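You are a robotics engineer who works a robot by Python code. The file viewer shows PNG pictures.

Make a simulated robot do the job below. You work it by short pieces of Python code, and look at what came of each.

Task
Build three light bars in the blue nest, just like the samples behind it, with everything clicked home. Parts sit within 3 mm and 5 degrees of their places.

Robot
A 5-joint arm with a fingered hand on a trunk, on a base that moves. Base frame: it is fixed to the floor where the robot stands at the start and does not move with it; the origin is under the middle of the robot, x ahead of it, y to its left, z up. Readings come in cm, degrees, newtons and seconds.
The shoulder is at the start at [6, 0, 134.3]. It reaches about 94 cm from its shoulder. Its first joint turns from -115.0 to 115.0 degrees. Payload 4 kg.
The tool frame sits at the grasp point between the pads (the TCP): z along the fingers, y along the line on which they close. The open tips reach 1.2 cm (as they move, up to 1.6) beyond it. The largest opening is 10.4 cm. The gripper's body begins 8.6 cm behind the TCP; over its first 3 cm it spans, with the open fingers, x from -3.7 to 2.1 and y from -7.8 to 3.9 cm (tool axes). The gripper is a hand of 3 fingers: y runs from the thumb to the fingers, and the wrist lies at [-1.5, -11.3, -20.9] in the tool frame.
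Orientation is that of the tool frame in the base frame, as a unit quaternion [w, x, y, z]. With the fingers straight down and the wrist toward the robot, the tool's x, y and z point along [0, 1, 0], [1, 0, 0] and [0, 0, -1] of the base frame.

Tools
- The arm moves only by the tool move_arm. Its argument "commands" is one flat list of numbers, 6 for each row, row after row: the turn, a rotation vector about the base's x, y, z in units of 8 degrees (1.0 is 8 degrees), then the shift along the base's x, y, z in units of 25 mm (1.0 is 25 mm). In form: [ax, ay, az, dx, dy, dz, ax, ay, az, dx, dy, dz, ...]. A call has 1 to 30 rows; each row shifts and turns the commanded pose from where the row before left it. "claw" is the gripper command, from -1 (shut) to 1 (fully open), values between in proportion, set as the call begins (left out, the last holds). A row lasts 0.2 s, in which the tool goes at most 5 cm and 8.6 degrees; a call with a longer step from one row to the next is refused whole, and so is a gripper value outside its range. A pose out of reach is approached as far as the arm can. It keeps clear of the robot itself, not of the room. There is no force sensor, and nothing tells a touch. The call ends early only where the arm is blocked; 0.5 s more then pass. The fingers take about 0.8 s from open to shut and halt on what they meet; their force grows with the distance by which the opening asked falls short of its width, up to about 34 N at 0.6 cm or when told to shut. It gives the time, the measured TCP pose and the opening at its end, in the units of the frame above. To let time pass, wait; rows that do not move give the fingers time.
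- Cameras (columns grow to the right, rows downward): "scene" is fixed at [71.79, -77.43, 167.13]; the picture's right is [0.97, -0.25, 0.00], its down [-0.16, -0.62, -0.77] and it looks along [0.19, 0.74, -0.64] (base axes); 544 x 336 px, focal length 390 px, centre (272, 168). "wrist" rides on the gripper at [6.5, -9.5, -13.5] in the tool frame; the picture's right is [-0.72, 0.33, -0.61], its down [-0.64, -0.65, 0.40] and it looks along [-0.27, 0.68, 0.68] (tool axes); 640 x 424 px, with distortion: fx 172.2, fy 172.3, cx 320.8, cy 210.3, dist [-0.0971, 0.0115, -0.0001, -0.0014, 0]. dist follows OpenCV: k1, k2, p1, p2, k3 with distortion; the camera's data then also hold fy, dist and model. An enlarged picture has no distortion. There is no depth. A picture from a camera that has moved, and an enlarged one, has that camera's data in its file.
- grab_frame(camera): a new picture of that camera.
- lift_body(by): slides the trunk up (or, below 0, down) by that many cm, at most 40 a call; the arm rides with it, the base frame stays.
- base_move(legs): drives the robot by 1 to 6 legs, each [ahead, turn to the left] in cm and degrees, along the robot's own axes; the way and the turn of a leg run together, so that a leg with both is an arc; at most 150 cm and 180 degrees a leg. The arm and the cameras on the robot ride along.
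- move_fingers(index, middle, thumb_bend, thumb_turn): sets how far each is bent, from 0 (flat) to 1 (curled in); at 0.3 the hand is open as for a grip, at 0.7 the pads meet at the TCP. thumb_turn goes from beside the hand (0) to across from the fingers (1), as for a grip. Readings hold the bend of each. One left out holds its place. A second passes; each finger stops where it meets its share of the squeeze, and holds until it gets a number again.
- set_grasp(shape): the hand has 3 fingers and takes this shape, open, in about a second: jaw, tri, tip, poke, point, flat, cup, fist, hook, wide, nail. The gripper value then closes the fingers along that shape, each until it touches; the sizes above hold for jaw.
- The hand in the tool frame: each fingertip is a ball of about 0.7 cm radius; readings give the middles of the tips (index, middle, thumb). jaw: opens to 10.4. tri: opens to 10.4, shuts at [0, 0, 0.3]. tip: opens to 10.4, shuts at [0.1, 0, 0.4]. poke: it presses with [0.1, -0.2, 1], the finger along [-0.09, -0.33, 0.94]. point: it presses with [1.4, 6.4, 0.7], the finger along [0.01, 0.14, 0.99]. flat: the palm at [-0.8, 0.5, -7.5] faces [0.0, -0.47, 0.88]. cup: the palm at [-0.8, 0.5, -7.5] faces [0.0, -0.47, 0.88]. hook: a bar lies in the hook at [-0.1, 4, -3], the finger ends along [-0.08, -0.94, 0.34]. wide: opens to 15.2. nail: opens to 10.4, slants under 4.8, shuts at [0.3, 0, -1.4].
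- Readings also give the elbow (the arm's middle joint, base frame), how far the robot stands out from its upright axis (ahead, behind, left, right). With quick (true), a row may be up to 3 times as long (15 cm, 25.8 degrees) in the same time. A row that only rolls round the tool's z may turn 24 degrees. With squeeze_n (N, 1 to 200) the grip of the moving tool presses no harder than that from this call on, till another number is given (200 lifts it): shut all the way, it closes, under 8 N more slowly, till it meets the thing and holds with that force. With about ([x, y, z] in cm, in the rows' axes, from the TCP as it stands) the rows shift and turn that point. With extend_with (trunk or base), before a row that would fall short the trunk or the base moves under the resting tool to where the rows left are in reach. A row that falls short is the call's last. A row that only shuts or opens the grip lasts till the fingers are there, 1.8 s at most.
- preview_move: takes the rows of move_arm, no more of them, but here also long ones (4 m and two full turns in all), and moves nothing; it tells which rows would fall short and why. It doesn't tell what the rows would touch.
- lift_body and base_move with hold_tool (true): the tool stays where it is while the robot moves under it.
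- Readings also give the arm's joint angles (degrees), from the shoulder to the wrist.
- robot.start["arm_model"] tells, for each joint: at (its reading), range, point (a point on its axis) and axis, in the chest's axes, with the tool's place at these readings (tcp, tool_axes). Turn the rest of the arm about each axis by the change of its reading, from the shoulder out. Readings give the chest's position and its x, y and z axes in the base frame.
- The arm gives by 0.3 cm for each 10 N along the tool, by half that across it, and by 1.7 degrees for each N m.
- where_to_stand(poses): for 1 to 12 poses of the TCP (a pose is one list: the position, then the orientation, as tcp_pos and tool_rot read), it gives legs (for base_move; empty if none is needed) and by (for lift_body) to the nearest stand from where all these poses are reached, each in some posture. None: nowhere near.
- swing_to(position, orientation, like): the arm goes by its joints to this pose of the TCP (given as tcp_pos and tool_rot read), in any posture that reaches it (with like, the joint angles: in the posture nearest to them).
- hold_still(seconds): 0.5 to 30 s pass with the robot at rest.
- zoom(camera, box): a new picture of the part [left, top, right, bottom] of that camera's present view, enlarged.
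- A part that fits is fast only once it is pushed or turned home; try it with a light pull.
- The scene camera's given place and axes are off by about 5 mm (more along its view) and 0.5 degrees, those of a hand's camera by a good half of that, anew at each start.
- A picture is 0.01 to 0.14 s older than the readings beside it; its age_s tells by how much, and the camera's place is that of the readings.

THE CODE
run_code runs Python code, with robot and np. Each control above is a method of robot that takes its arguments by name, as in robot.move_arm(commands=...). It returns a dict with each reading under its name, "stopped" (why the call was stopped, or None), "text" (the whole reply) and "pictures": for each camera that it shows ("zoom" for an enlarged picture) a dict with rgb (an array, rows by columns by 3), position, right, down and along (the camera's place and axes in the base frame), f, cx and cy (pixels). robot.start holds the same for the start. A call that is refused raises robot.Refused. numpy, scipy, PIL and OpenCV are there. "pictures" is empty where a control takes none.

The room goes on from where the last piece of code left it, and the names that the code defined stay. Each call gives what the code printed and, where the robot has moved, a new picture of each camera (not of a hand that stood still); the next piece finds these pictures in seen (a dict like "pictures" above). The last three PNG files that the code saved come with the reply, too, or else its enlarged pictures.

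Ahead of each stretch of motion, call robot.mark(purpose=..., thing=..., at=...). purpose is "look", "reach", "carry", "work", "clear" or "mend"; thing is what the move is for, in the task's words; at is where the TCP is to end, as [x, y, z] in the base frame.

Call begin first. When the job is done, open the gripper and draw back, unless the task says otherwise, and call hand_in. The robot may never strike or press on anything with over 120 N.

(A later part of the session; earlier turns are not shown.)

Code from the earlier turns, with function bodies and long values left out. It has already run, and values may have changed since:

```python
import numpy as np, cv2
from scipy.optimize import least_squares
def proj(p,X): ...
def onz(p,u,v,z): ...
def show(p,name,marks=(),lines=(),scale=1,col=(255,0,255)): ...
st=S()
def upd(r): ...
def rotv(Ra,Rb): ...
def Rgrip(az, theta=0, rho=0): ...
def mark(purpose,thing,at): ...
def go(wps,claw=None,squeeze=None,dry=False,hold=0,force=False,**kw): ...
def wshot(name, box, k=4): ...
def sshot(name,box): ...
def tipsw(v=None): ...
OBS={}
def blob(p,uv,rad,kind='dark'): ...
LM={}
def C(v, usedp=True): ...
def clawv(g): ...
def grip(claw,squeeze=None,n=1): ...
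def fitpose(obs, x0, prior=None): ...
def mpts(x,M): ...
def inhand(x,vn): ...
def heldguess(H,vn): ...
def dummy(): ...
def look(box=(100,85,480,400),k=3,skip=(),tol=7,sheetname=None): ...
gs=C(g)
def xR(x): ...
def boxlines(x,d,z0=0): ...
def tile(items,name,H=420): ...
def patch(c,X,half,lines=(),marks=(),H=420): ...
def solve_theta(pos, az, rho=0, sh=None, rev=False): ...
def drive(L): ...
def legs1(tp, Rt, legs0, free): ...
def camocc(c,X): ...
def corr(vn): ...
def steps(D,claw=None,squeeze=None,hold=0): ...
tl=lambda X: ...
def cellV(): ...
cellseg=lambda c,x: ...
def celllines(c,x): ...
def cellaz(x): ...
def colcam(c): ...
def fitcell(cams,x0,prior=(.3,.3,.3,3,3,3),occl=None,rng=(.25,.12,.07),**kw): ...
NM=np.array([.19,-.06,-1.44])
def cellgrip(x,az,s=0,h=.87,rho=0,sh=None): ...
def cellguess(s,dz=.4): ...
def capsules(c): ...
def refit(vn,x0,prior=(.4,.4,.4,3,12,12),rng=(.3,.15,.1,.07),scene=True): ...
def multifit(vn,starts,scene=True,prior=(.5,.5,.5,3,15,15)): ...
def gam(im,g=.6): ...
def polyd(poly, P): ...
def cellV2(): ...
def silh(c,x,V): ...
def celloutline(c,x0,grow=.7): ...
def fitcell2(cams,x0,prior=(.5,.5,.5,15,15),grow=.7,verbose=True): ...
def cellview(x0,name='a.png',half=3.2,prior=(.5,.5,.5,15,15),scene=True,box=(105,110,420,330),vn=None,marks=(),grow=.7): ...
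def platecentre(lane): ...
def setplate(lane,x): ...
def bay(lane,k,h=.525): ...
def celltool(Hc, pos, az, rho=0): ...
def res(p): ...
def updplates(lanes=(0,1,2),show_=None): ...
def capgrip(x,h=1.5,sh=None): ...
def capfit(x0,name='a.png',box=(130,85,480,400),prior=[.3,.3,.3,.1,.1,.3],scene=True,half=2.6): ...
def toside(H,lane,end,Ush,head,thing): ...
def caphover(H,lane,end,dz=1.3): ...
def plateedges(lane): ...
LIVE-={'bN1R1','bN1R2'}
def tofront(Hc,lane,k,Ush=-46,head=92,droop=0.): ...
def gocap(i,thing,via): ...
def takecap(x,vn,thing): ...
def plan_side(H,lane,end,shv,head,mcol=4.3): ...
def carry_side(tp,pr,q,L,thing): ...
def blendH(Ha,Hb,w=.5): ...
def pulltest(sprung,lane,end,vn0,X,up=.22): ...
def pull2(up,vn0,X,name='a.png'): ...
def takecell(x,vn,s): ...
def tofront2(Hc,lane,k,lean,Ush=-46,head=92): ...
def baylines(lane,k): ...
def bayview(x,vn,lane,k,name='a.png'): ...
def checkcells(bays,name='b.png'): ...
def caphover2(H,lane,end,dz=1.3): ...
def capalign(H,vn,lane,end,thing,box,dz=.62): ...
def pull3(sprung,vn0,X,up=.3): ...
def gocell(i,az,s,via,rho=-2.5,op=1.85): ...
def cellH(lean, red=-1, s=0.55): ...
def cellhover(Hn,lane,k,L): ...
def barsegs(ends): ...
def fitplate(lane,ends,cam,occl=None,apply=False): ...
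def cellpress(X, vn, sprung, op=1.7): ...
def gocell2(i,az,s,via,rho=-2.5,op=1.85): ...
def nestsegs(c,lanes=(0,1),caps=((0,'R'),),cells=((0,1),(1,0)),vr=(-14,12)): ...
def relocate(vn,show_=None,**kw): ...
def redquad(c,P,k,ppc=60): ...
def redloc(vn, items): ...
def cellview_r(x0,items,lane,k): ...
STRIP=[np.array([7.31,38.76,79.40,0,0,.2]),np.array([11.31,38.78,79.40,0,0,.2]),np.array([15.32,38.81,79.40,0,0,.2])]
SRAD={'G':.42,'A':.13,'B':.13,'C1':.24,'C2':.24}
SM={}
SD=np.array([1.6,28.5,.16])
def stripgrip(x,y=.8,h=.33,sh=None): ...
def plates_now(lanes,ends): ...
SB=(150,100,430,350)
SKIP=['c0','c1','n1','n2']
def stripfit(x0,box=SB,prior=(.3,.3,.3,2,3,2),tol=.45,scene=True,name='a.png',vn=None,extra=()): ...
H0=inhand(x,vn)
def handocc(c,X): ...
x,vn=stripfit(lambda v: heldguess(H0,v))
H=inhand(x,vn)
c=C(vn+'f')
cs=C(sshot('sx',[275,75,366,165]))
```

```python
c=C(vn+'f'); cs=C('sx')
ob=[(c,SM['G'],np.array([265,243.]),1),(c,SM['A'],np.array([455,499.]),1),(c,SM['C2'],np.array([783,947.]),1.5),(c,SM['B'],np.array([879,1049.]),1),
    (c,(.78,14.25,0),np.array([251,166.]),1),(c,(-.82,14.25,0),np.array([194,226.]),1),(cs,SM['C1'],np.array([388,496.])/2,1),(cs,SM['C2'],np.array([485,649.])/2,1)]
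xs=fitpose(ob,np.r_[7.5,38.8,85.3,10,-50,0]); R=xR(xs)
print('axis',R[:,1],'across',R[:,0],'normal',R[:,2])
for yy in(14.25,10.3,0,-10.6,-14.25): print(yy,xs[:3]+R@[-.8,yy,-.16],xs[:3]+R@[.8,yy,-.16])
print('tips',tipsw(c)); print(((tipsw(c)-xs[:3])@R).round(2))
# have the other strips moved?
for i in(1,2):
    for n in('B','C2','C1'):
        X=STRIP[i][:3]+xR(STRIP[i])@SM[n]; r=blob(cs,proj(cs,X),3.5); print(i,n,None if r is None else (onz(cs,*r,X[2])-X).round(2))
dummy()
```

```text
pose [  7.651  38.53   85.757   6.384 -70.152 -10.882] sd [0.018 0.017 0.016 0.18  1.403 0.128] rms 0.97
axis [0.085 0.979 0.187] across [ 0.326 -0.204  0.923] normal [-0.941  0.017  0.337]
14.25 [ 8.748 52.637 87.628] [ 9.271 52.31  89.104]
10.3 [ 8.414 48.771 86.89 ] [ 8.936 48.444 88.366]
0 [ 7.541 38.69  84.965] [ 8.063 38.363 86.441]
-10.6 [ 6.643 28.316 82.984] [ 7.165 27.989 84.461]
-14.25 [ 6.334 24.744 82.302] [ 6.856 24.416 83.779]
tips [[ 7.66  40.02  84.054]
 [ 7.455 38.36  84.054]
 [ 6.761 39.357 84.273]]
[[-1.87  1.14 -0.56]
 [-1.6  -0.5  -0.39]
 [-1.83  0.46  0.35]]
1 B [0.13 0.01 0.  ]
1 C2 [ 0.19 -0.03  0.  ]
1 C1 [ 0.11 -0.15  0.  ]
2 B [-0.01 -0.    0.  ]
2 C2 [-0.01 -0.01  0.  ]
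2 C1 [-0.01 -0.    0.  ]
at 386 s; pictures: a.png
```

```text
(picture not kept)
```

```python
Hs=inhand(xs,vn)
t=np.array([4.3,39.55,79.62]); mark('mend','strip',t)
go([(np.array([4.6,39.55,83.6]),62,0,1.0),(np.array([4.3,39.55,81.6]),63,0,.8),(t+[0,0,.15],63,0,.5)],v=1.0,w=3,acc=.3,blend=1,hold=2)
def strippics():
    vn=look(SB,k=4,skip=SKIP+['g1','bS1A'],tol=10); wshot(vn+'f',[190,70,420,340],4)['pose']=vn; c=C(vn+'f'); gam(show(c,None,tipsw(c),scale=.8),.85).save('a.png')
    cs=C(sshot('s'+vn,[265,85,356,170])); gam(show(cs,None,tipsw(c),scale=2),.85).save('b.png'); print(tipsw(c)); return vn
vn=strippics()
```

```text
go 9 rows: tcp [ 4.577 39.599 79.89 ] err [0.277 0.049 0.12 ] [-0.011 -0.055 -0.123] gap 0.0 stop None
["joints allow a turn about the tool's z of: [0.0, 0.0]"]
locate w112 3 pts dp [ 0.027  0.12   0.102 -0.022  0.041  0.017] sd [0.02  0.019 0.018] rms 0.23
[[ 5.039 40.129 79.259]
 [ 4.749 38.389 79.339]
 [ 4.107 39.389 79.675]]
at 388 s; pictures: scene, wrist, a.png, b.png
```

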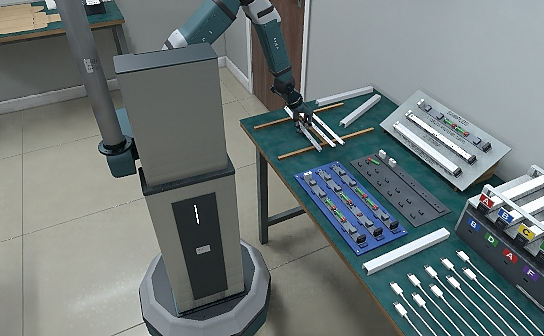

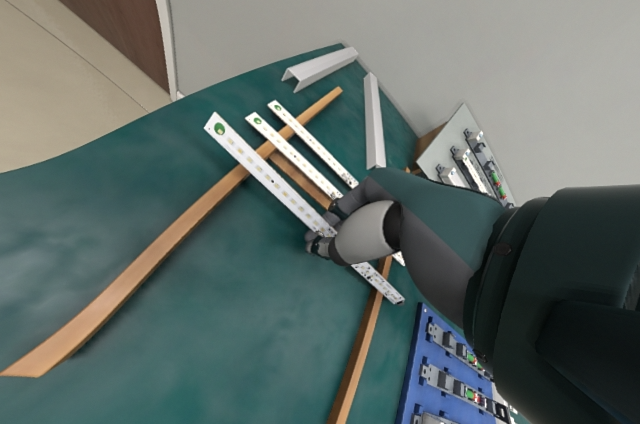

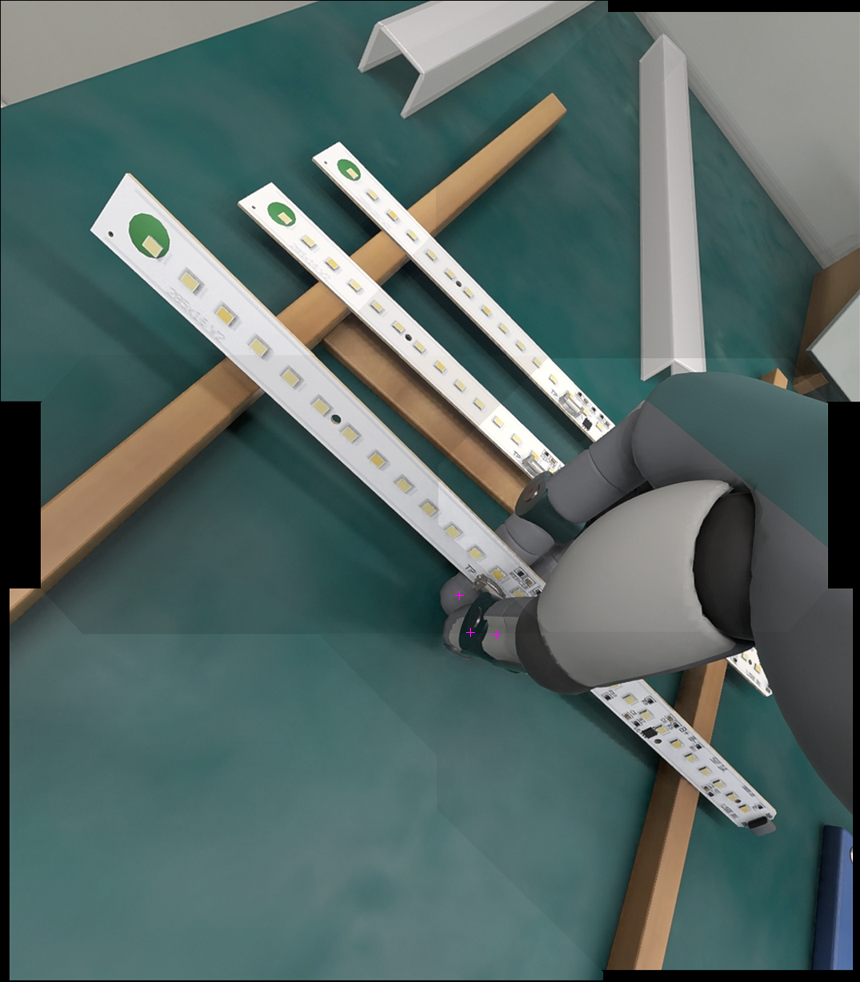

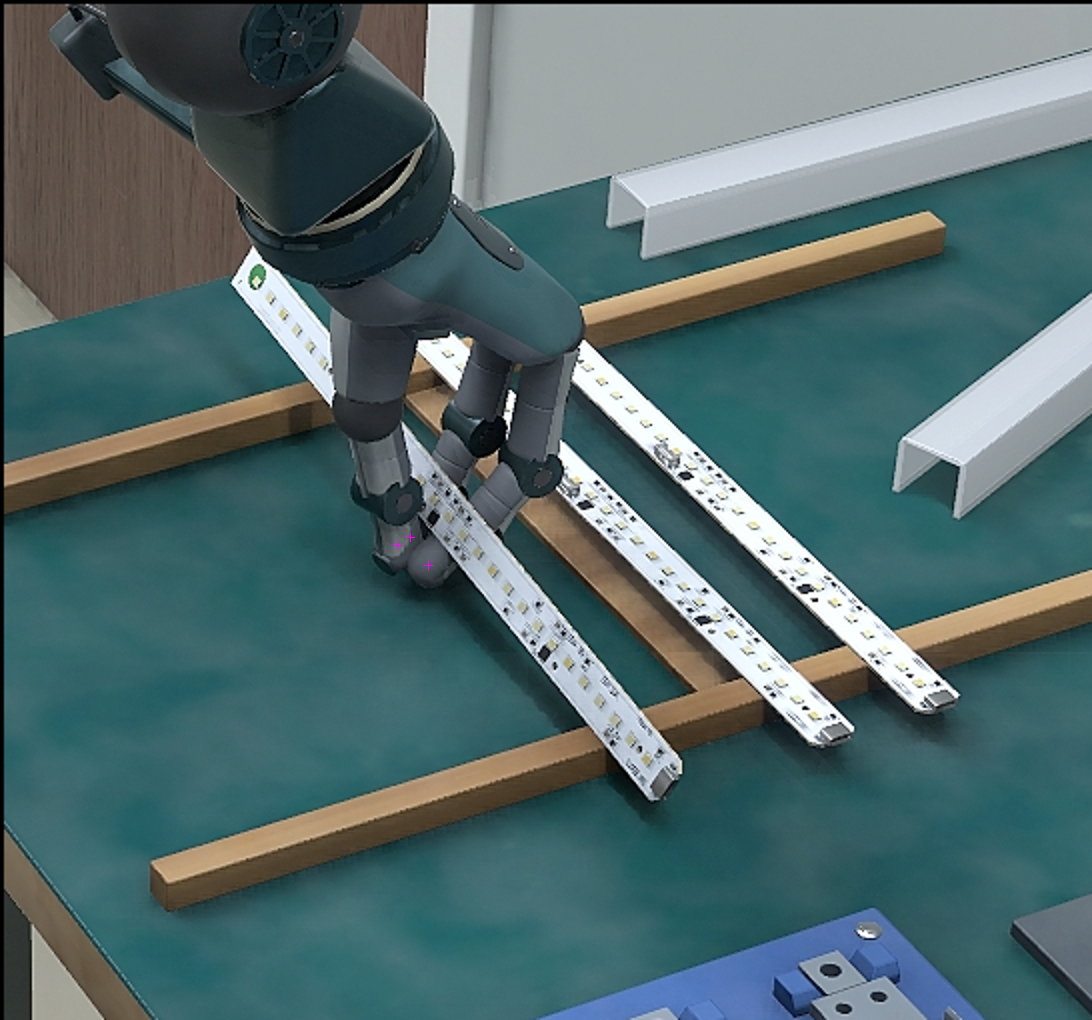

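```python
upd(robot.move_fingers(thumb_bend=.57)); print(st.tips,st.r['bend'])
vn=strippics()
```

```text
[[ 0.51 -0.21  0.09]
 [-1.17  0.    0.22]
 [-0.22 -2.31  0.25]] [0.73, 0.72, 0.59, 1.0]
locate w113 3 pts dp [ 0.031  0.112  0.105 -0.013  0.009  0.036] sd [0.02  0.019 0.018] rms 0.26
[[ 4.261 40.025 79.762]
 [ 4.446 38.345 79.597]
 [ 2.164 39.294 79.963]]
at 390 s; pictures: scene, wrist, a.png, b.png
```

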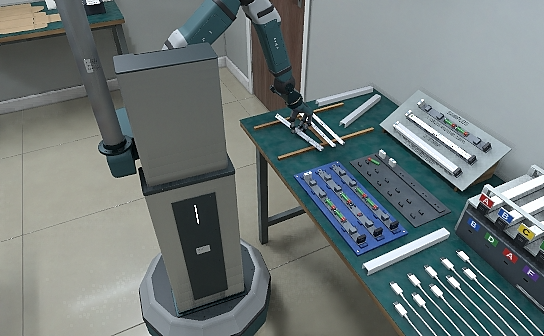

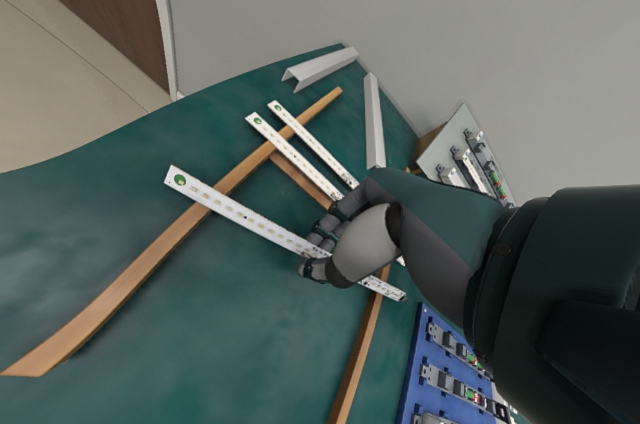

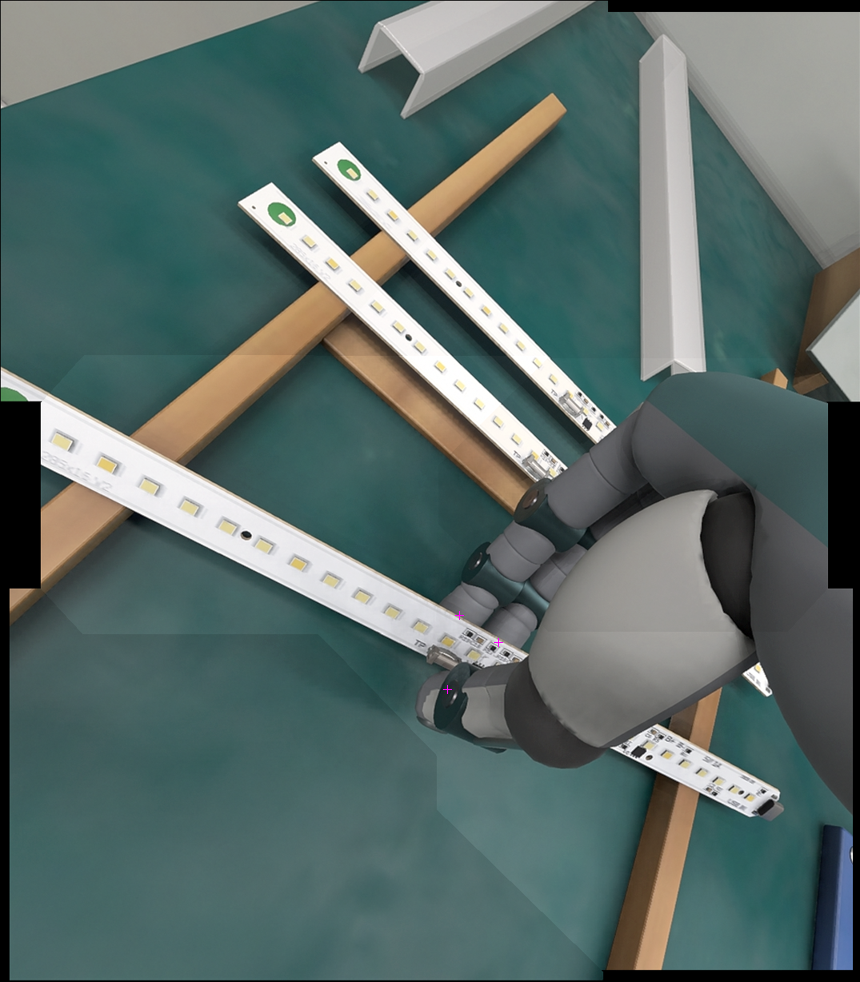

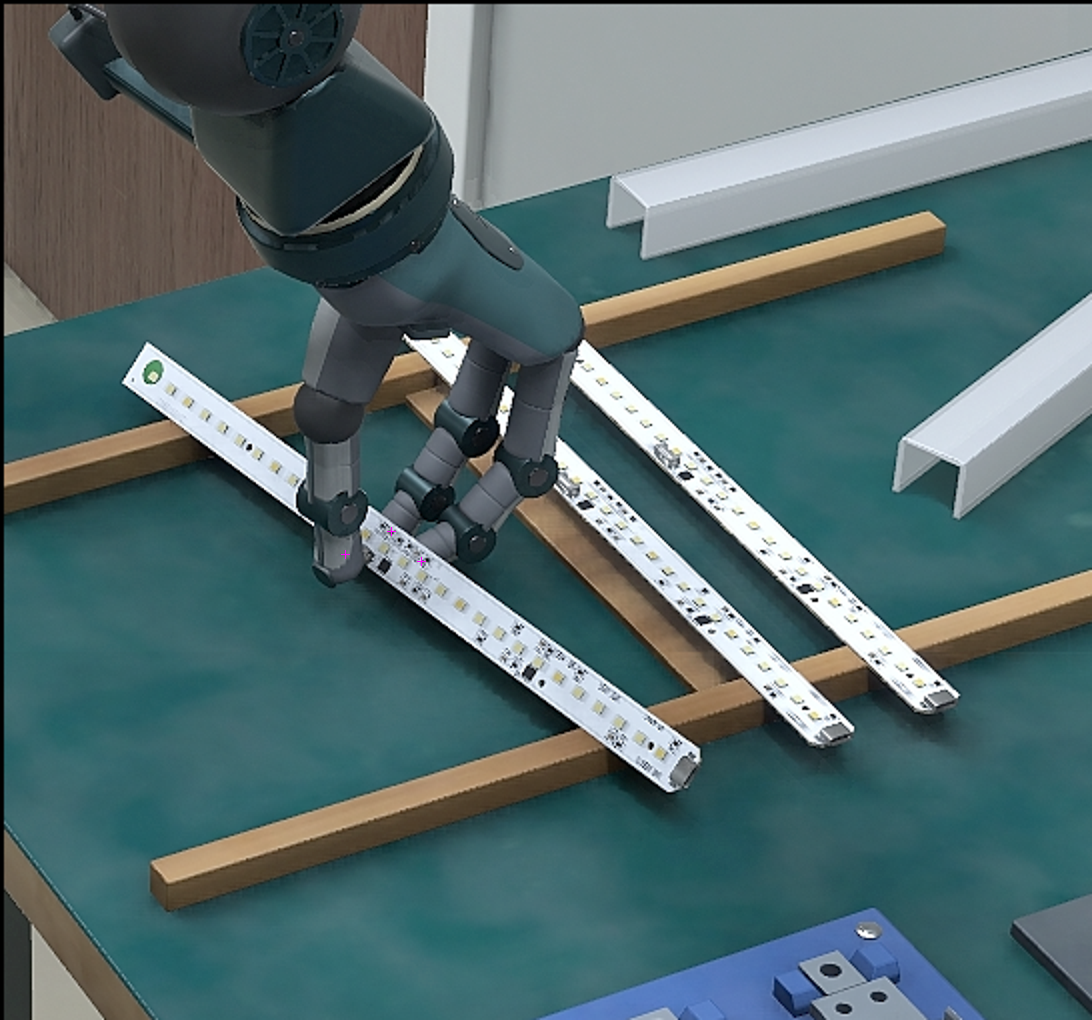

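```python
steps([(0,0,0),(0,0,.15),(0,0,.15),(0,0,0)],claw=clawv(4.4),squeeze=20,hold=1)
vn=strippics()
```

```text
steps: tcp [ 4.481 39.526 80.04 ] moved [-0.086 -0.075  0.15 ] asked [0.  0.  0.3] gap 4.21 None t 391.6
locate w114 3 pts dp [ 0.036 -0.002  0.083  0.001 -0.017  0.014] sd [0.02  0.019 0.019] rms 0.21
[[ 7.308 40.142 79.065]
 [ 7.251 38.362 79.195]
 [ 1.525 39.508 80.242]]
at 392 s; pictures: scene, wrist, a.png, b.png
```

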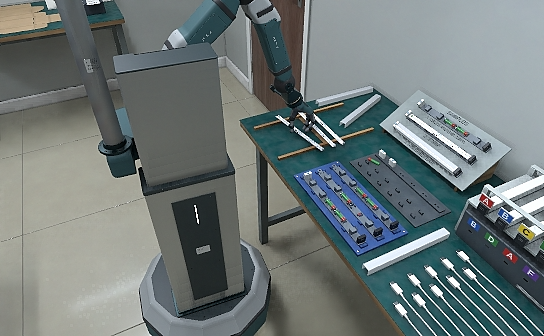

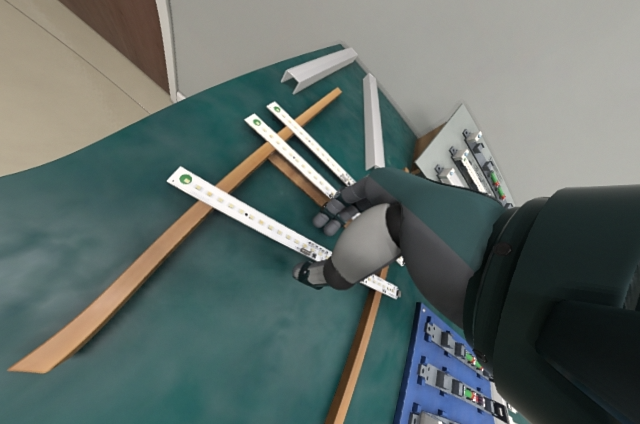

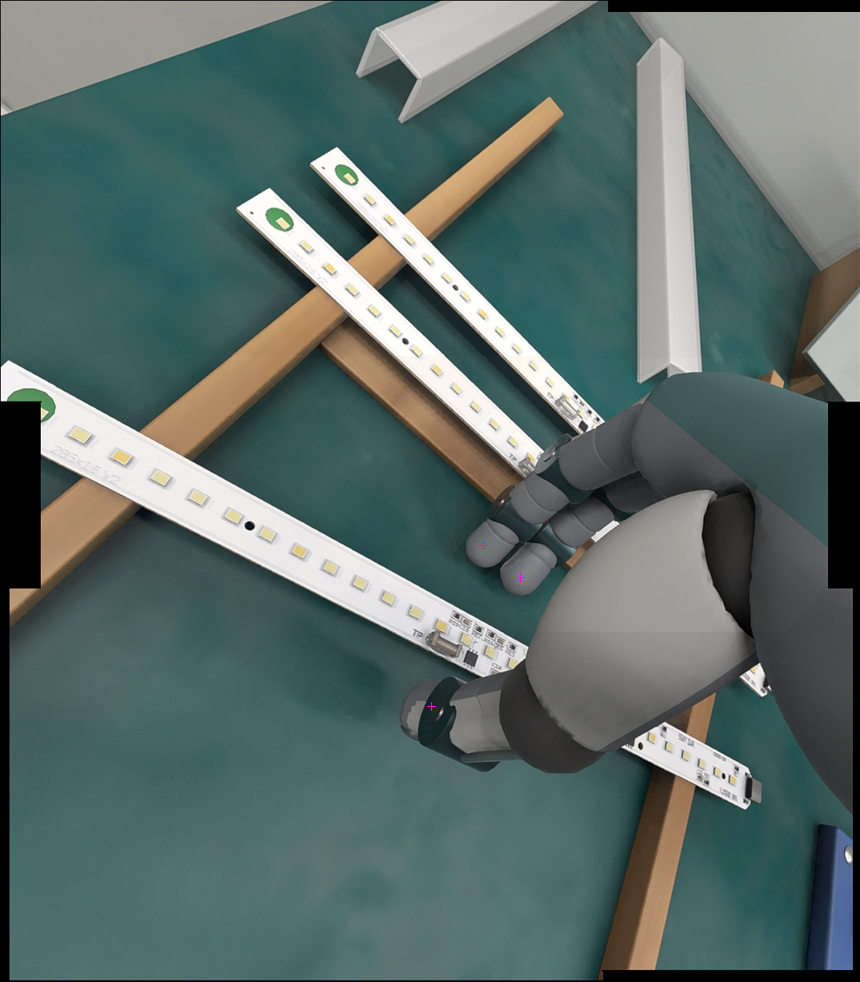

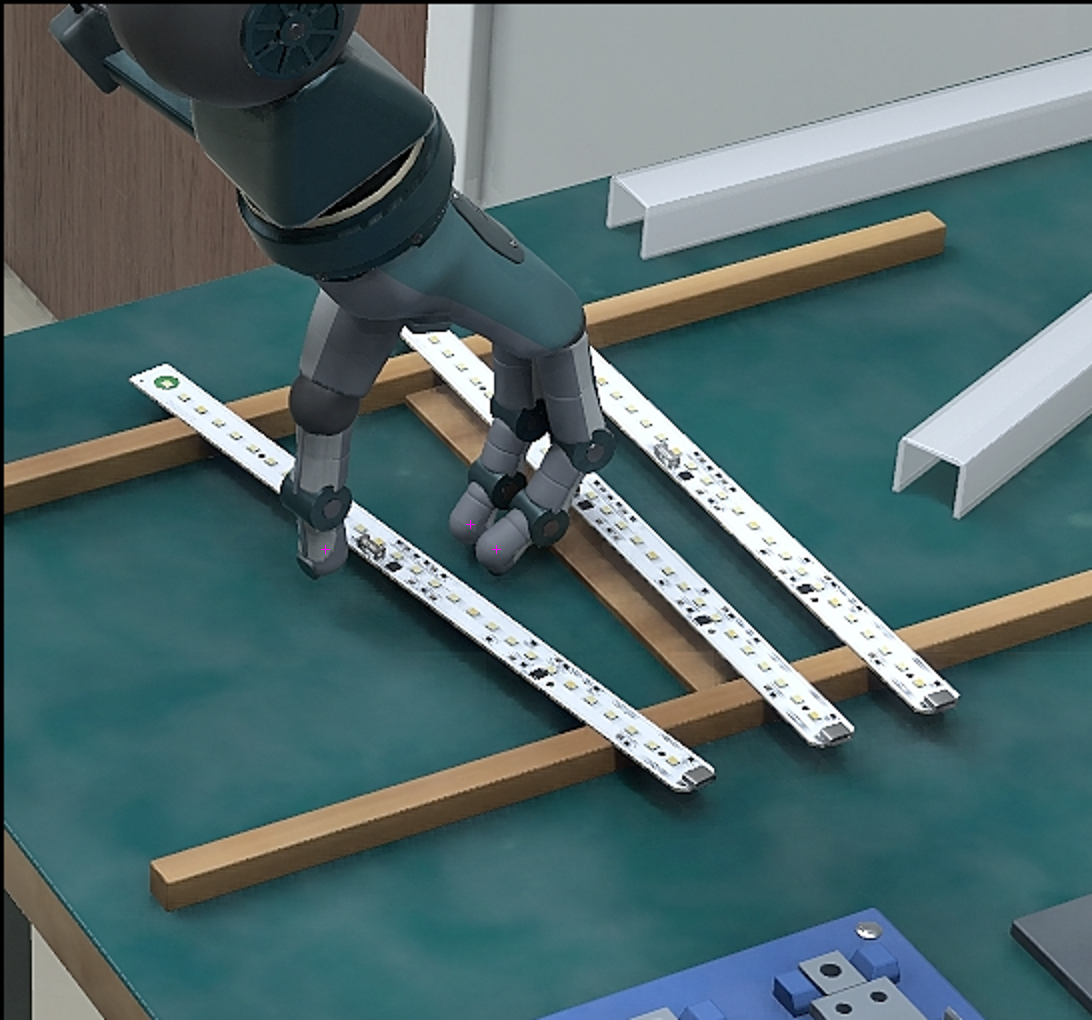

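```python
c=C(vn+'f'); cs=C('s'+vn)
x0=np.r_[3.7,38.8,79.4,0,0,8.5]
ob=[(c,SM['A'],np.array([249,525.])/.8,1),(c,SM['C1'],np.array([471,659.])/.8,1),(c,SM['B'],np.array([723,775.])/.8,1.5),(cs,SM['G'],np.array([167,382.])/2,1),(cs,SM['C2'],np.array([541,674.])/2,1)]
xs=fitpose(ob,x0,[3,3,.02,.05,.2,10])
xs,_=stripfit(xs,vn=vn,prior=(.3,.3,.02,.05,.2,2),tol=.25); STRIP[0]=xs.copy()
ims=[]
for n in('w100h','sw100','w101h','sw101','w75h','w91h'):
    c=C(n); cw=C(n.lstrip('s').rstrip('h')); T=tipsw(cw)
    for k in(0,2): ims.append(gam(patch(c,T[k]+[0,0,-.3],1.5,marks=[T[k]],H=400),.6))
tile(ims[:4],'b.png',400); tile(ims[4:8],'c.png',400)
```

```text
pose [ 4.165 38.564 79.393  0.006  0.005  9.945] sd [0.017 0.015 0.017 0.049 0.199 0.127] rms 0.61
marks ['wG', 'wA', 'wB', 'wC1', 'sG', 'sB', 'sC1', 'sC2'] rms 0.38
strip [ 4.157 38.567 79.383  0.003 -0.003  9.907]
tips in strip axes [[3.38, 1.01, -0.32], [3.01, -0.73, -0.19], [-2.43, 1.38, 0.86]] gap 4.21
at 392 s; pictures: a.png, b.png, c.png
```

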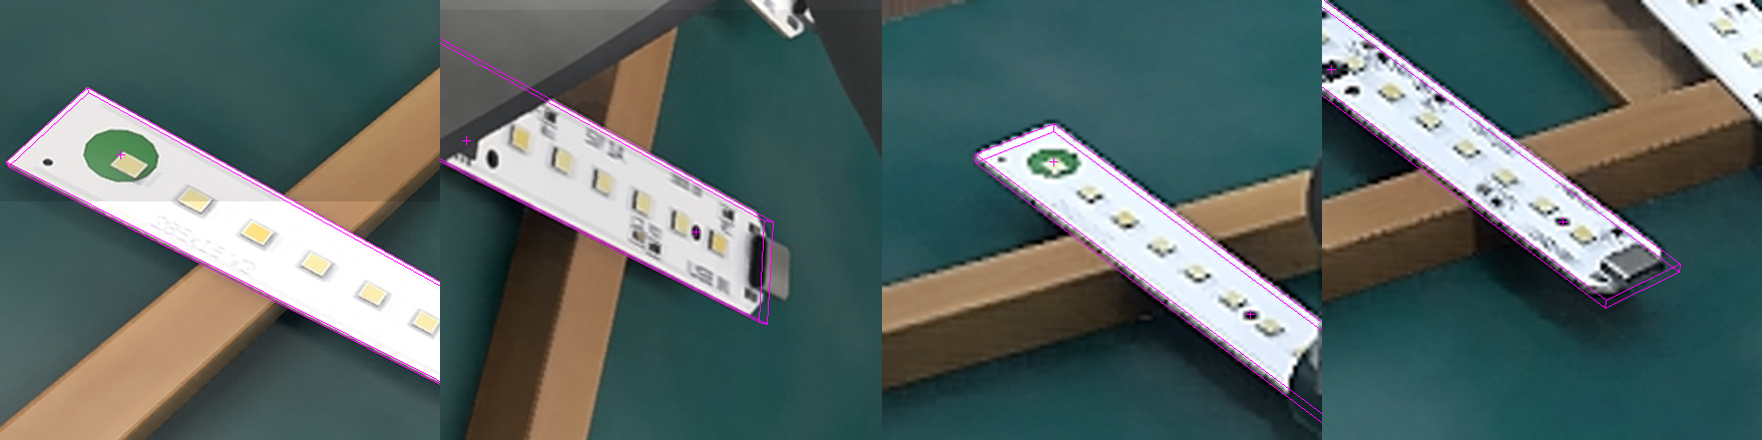

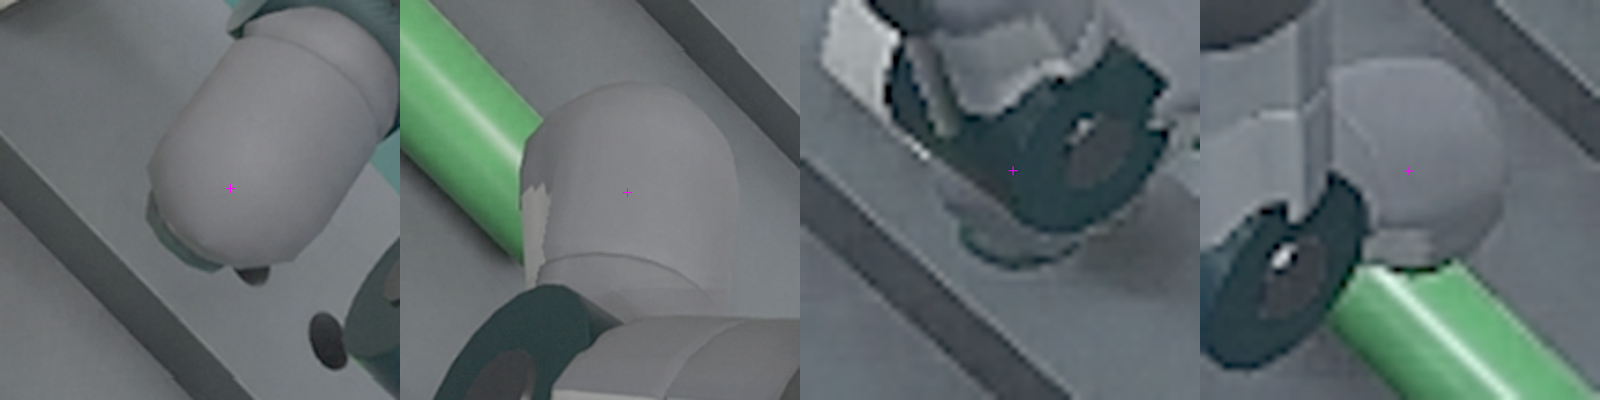

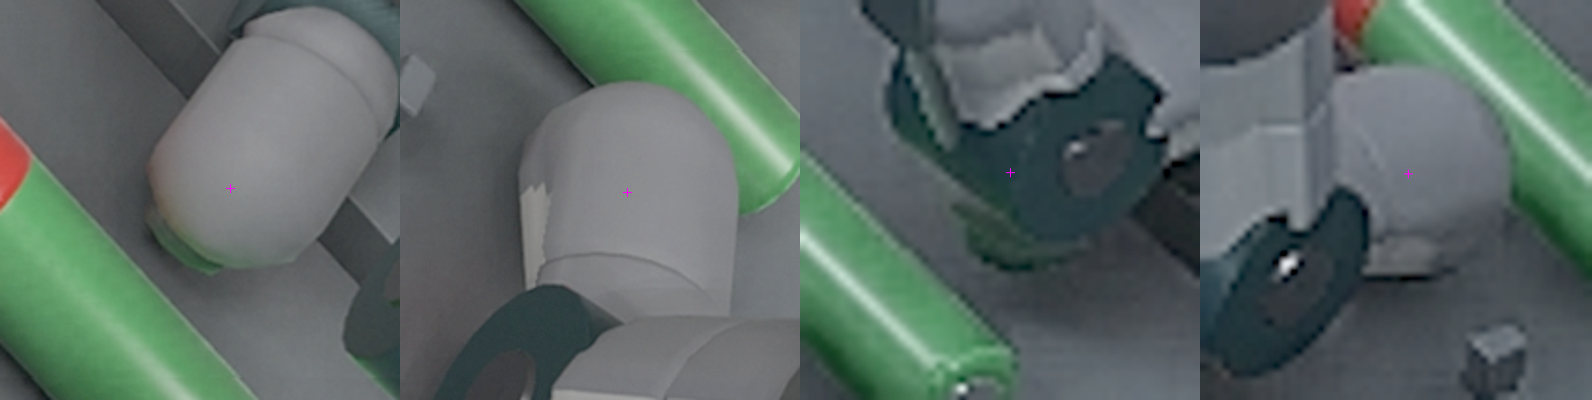

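```python
print(NM)
NS=np.array([.28,-.15,-1.45])   # middle of the two tips, holding
def stripgrip2(x,depth=.58,rho=-3.5,sh=None,y=0.):
    P=x[:3]+xR(x)@[-.02,y,-.08]+[0,0,depth]; th,R,pr,e=solve_theta(P,x[5],rho,sh=sh); tp=P-R@NS; th,R,pr,e=solve_theta(tp,x[5],rho,sh=sh); return P-R@NS,R,pr,th
xs=STRIP[0]; Rt=Rgrip(xs[5],0,-3.5); tp=xs[:3]+[0,0,.5]-Rt@NS
L=legs1(tp,Rt,[[-9,0]],(0,0))
mark('mend','strip',tp)
go([(st.p+[0,0,2],60,0,1.5),(np.array([4.0,42,83.5]),52,0)],v=2.5,blend=1)
drive(L)
upd(robot.set_grasp(shape='nail'))
tp,R,pr,th=stripgrip2(xs); print(tp,pr,th)
go([(tp+[0,0,4.2],*pr),(tp+[0,0,1.7],*pr,1.0)],claw=clawv(2.5),squeeze=34,v=1.8,hold=2)
SKIP=['c0','c1','n1','n2','g1','bS1A']
x,vn=stripfit(xs.copy(),prior=(.3,.3,.05,.05,.2,2)); print(x-xs,corr(vn))
```

```text
[ 0.19 -0.06 -1.44]
legs [[-9.51, 0.0]] base [-43.945  22.935  85.13 ] sh [-43.219  28.475 112.41 ] pr [49.499 -0.01 ] ik (array([ 75.227,  46.309, 125.22 , -32.03 ,  -0.01 ]), np.float64(38.58652934789886)) margins [np.float64(16.4), np.float64(86.6), np.float64(5.6)]
go 4 rows: tcp [ 3.923 41.942 83.61 ] err [-0.077 -0.058  0.11 ] [-0.049  0.102 -0.008] gap 4.21 stop None
["joints allow a turn about the tool's z of: [0.0, 0.0]"]
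drive: base [-44.167  22.281  84.93 ] err [-0.223 -0.658 -0.2  ] sh [-43.262  28.315 112.384] t 394.2 None []
[ 4.42  38.329 78.445] [49.499  0.042] -0.03370805596166416
go 6 rows: tcp [ 4.507 38.43  80.21 ] err [0.088 0.101 0.065] [0.049 0.111 0.016] gap 2.45 stop None
["joints allow a turn about the tool's z of: [0.0, 0.0]"]
locate w115 2 pts dp [ 0.005 -0.013  0.04   0.012 -0.01  -0.006] sd [0.046 0.024 0.035] rms 0.21
marks ['wG', 'wA', 'wB', 'wC1', 'sG', 'sB', 'sC1', 'sC2'] rms 0.59
strip [ 4.18  38.565 79.374 -0.002 -0.012  9.915]
tips in strip axes [[2.13, 0.03, 2.45], [-0.41, -1.02, 5.66], [-1.82, 0.02, 2.18]] gap 2.45
[ 0.023 -0.002 -0.009 -0.005 -0.009  0.008] [0.008 0.012 0.031]
at 397 s; pictures: scene, wrist, a.png
```

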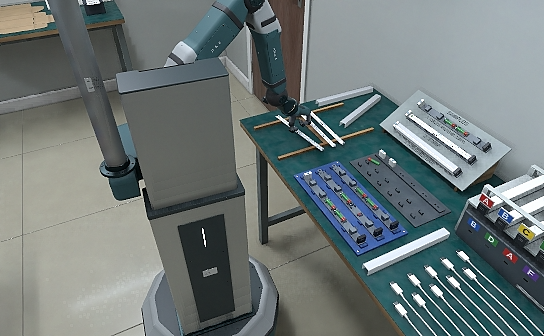

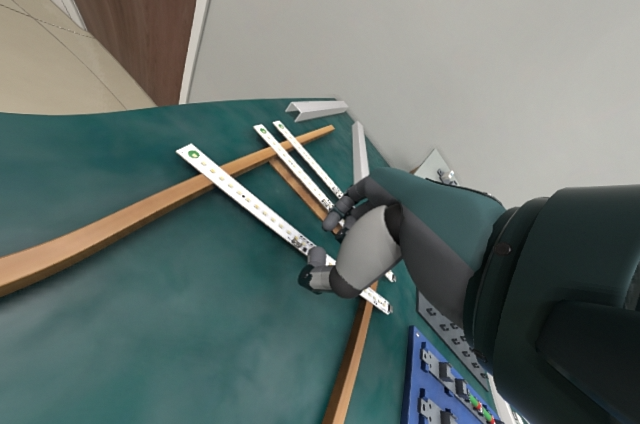

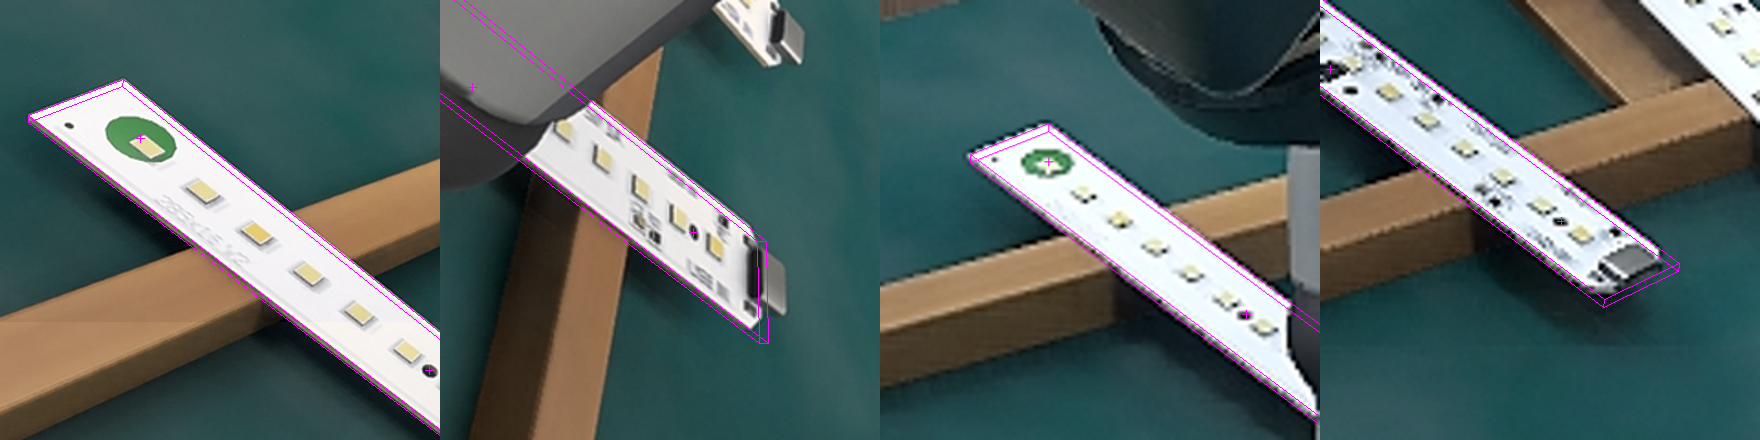

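```python
d=tp-C(vn)['tp']+(x[:3]-xs[:3]); d[1]+=.04; print(d)
steps([(d[0]*.6,d[1]*.6,d[2]*.35),(d[0]*.4,d[1]*.4,d[2]*.3),(0,0,d[2]*.2),(0,0,d[2]*.15)],hold=1)
x,vn=stripfit(xs.copy(),prior=(.3,.3,.05,.05,.2,2)); print(x-xs,corr(vn),C(vn)['tp']-tp-(x[:3]-xs[:3]))
def closeup(vn,X,name='b.png',half=2.6):
    wshot(vn+'h',[270,200,376,290],6)['pose']=vn
    tile([gam(patch(c_,X,half,H=640),.75) for c_ in(C(vn+'h'),C('s'+vn))],name,640)
closeup(vn,x[:3]+[0,0,.3])
```

```text
[-0.072 -0.074 -1.805]
steps: tcp [ 4.319 38.406 78.48 ] moved [-0.188 -0.024 -1.73 ] asked [-0.072 -0.074 -1.805] gap 2.51 None t 398.5
locate w116 2 pts dp [ 0.022  0.008  0.064  0.002 -0.016  0.081] sd [0.047 0.024 0.032] rms 0.14
marks ['wG', 'wA', 'wB', 'wC1', 'sG', 'sB', 'sC2'] rms 0.55
strip [ 4.109 38.555 79.402  0.008 -0.005  9.894]
tips in strip axes [[2.13, 0.02, 0.7], [-0.45, -1.19, 3.72], [-1.99, 0.03, 0.44]] gap 2.51
[-0.047 -0.012  0.019  0.005 -0.002 -0.014] [ 0.016 -0.014  0.013] [-0.038  0.075  0.03 ]
at 399 s; pictures: scene, wrist, a.png, b.png
```

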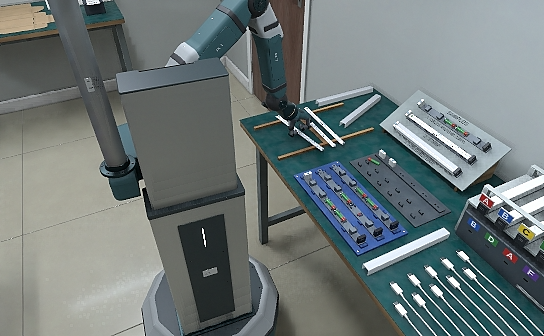

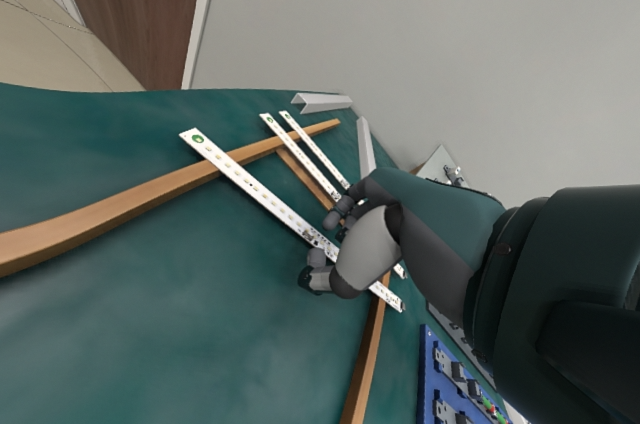

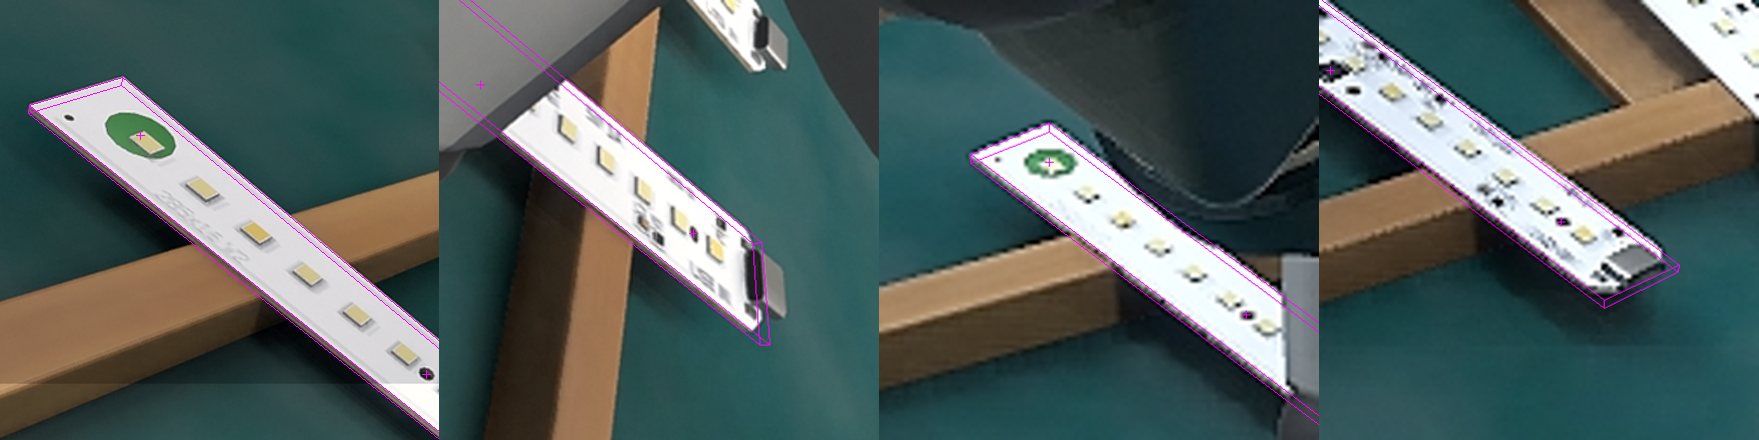

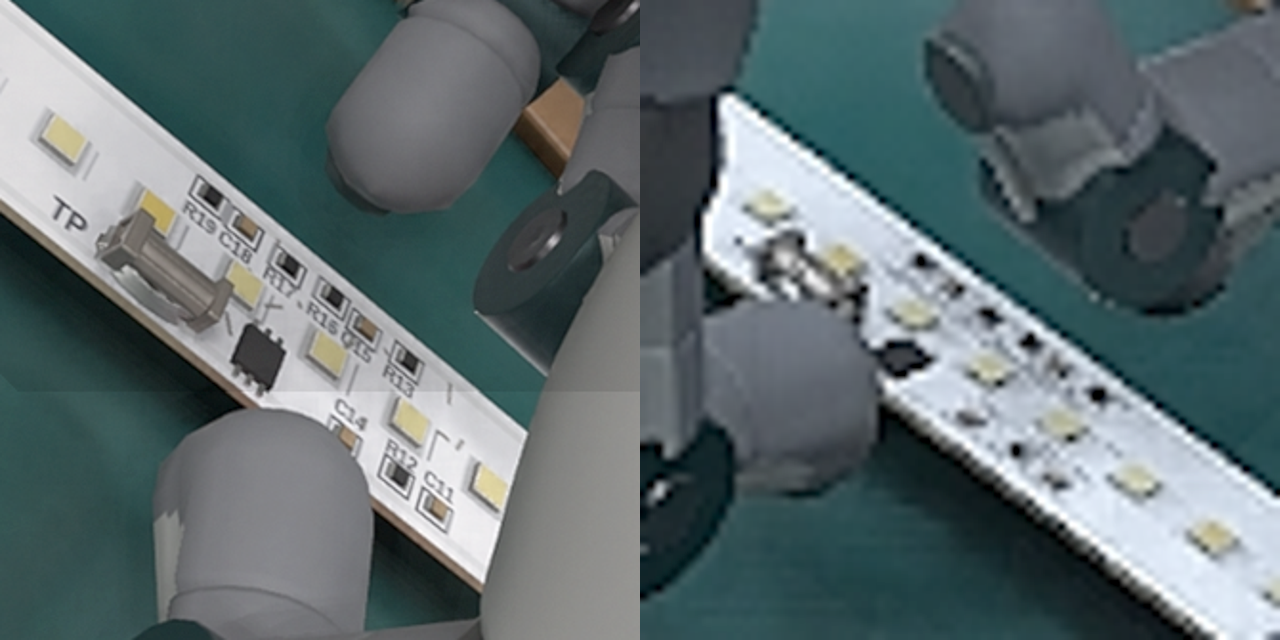

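```python
steps([(0,0,-.12)])
grip(-1,5)
x,vn=stripfit(xs.copy(),prior=(.3,.3,.2,1,3,3)); print(x-xs); H0=inhand(x,vn); print(st.tips,H0[0]); closeup(vn,x[:3]+[0,0,.3])
```

```text
steps: tcp [ 4.29  38.157 78.3  ] moved [-0.029 -0.249 -0.18 ] asked [ 0.    0.   -0.12] gap 2.51 None t 399.0
grip: tcp [ 4.304 38.328 78.5  ] gap 1.12 tips [[0.41, 1.21, -1.32], [-0.93, -0.4, -5.16], [0.36, -1.47, -1.57]] None t 400.5
locate w117 2 pts dp [-0.043  0.135  0.011 -0.03  -0.041  0.022] sd [0.047 0.025 0.032] rms 0.17
marks ['wG', 'wA', 'wB', 'wC1', 'sG', 'sB', 'sC2'] rms 1.89
strip [ 4.115 38.596 79.378 -0.185  0.083  9.685]
tips in strip axes [[1.29, 0.09, 0.49], [-0.56, -1.27, 4.22], [-1.4, 0.03, 0.57]] gap 1.12
[-0.042  0.029 -0.005 -0.188  0.086 -0.222]
[[ 0.41  1.21 -1.32]
 [-0.93 -0.4  -5.16]
 [ 0.36 -1.47 -1.57]] [ 0.327 -0.105 -0.911]
at 401 s; pictures: scene, wrist, a.png, b.png
```

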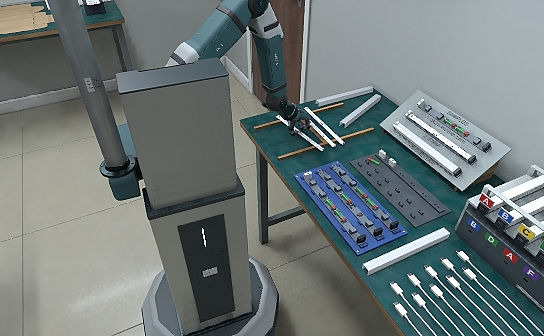

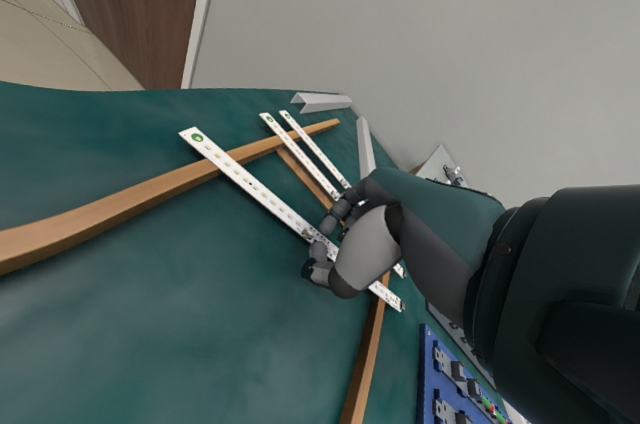

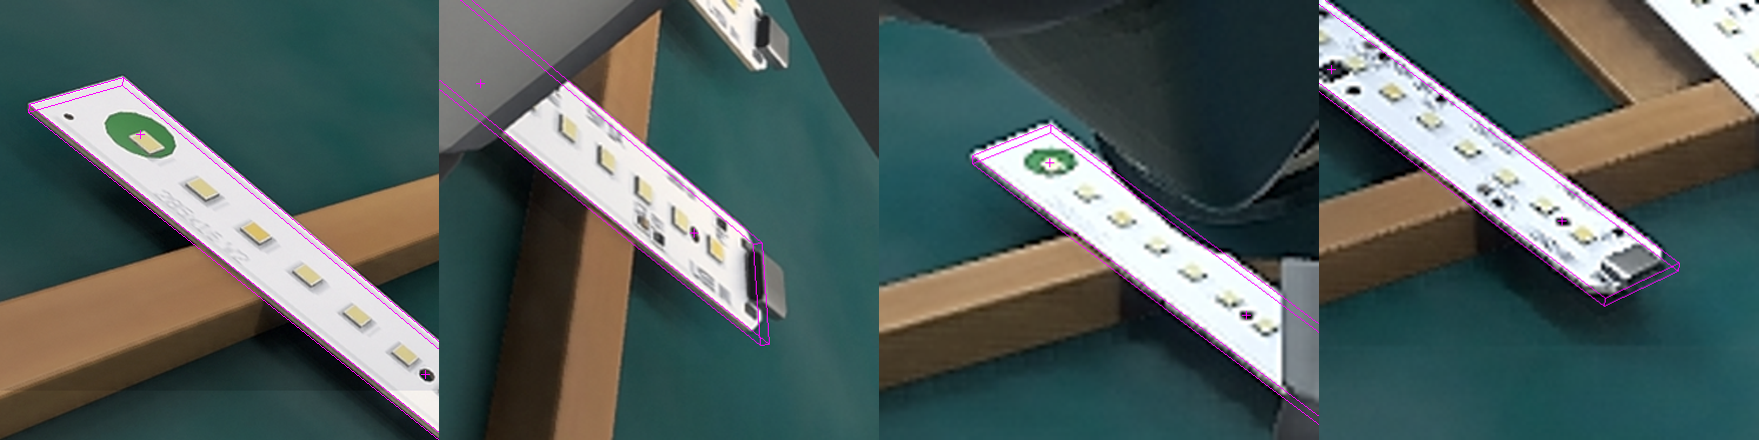

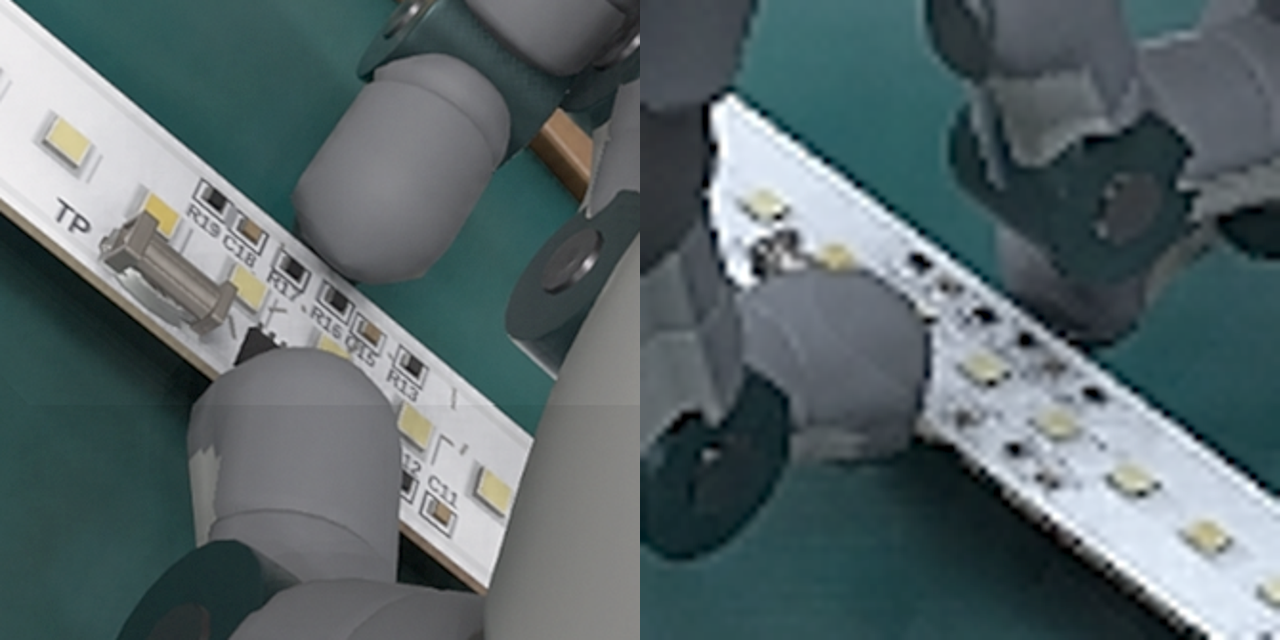

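```python
steps([(0,0,.25),(0,0,.3),(0,0,.25)],hold=3)
x,vn=stripfit(lambda v: heldguess(H0,v),prior=(.3,.3,.3,2,5,3),tol=.7); H=inhand(x,vn); print(st.tips,H[0],rotv(H[1],H0[1])); closeup(vn,x[:3]+[0,0,.3])
```

```text
steps: tcp [ 4.351 38.308 79.02 ] moved [ 0.047 -0.02   0.52 ] asked [0.  0.  0.8] gap 0.99 None t 401.9
locate w118 2 pts dp [-0.017 -0.113 -0.035 -0.005 -0.075 -0.007] sd [0.047 0.025 0.033] rms 0.19
marks [] rms None
strip [ 4.156 38.64  79.972 -0.185  0.105  9.638]
tips in strip axes [[1.12, -0.02, 0.5], [-0.56, -1.21, 4.73], [-1.39, -0.04, 0.51]] gap 0.99
[[ 0.3   1.05 -1.34]
 [-0.87 -0.36 -5.67]
 [ 0.29 -1.46 -1.51]] [ 0.327 -0.105 -0.911] [-0.  0.  0.]
at 402 s; pictures: scene, wrist, a.png, b.png
```

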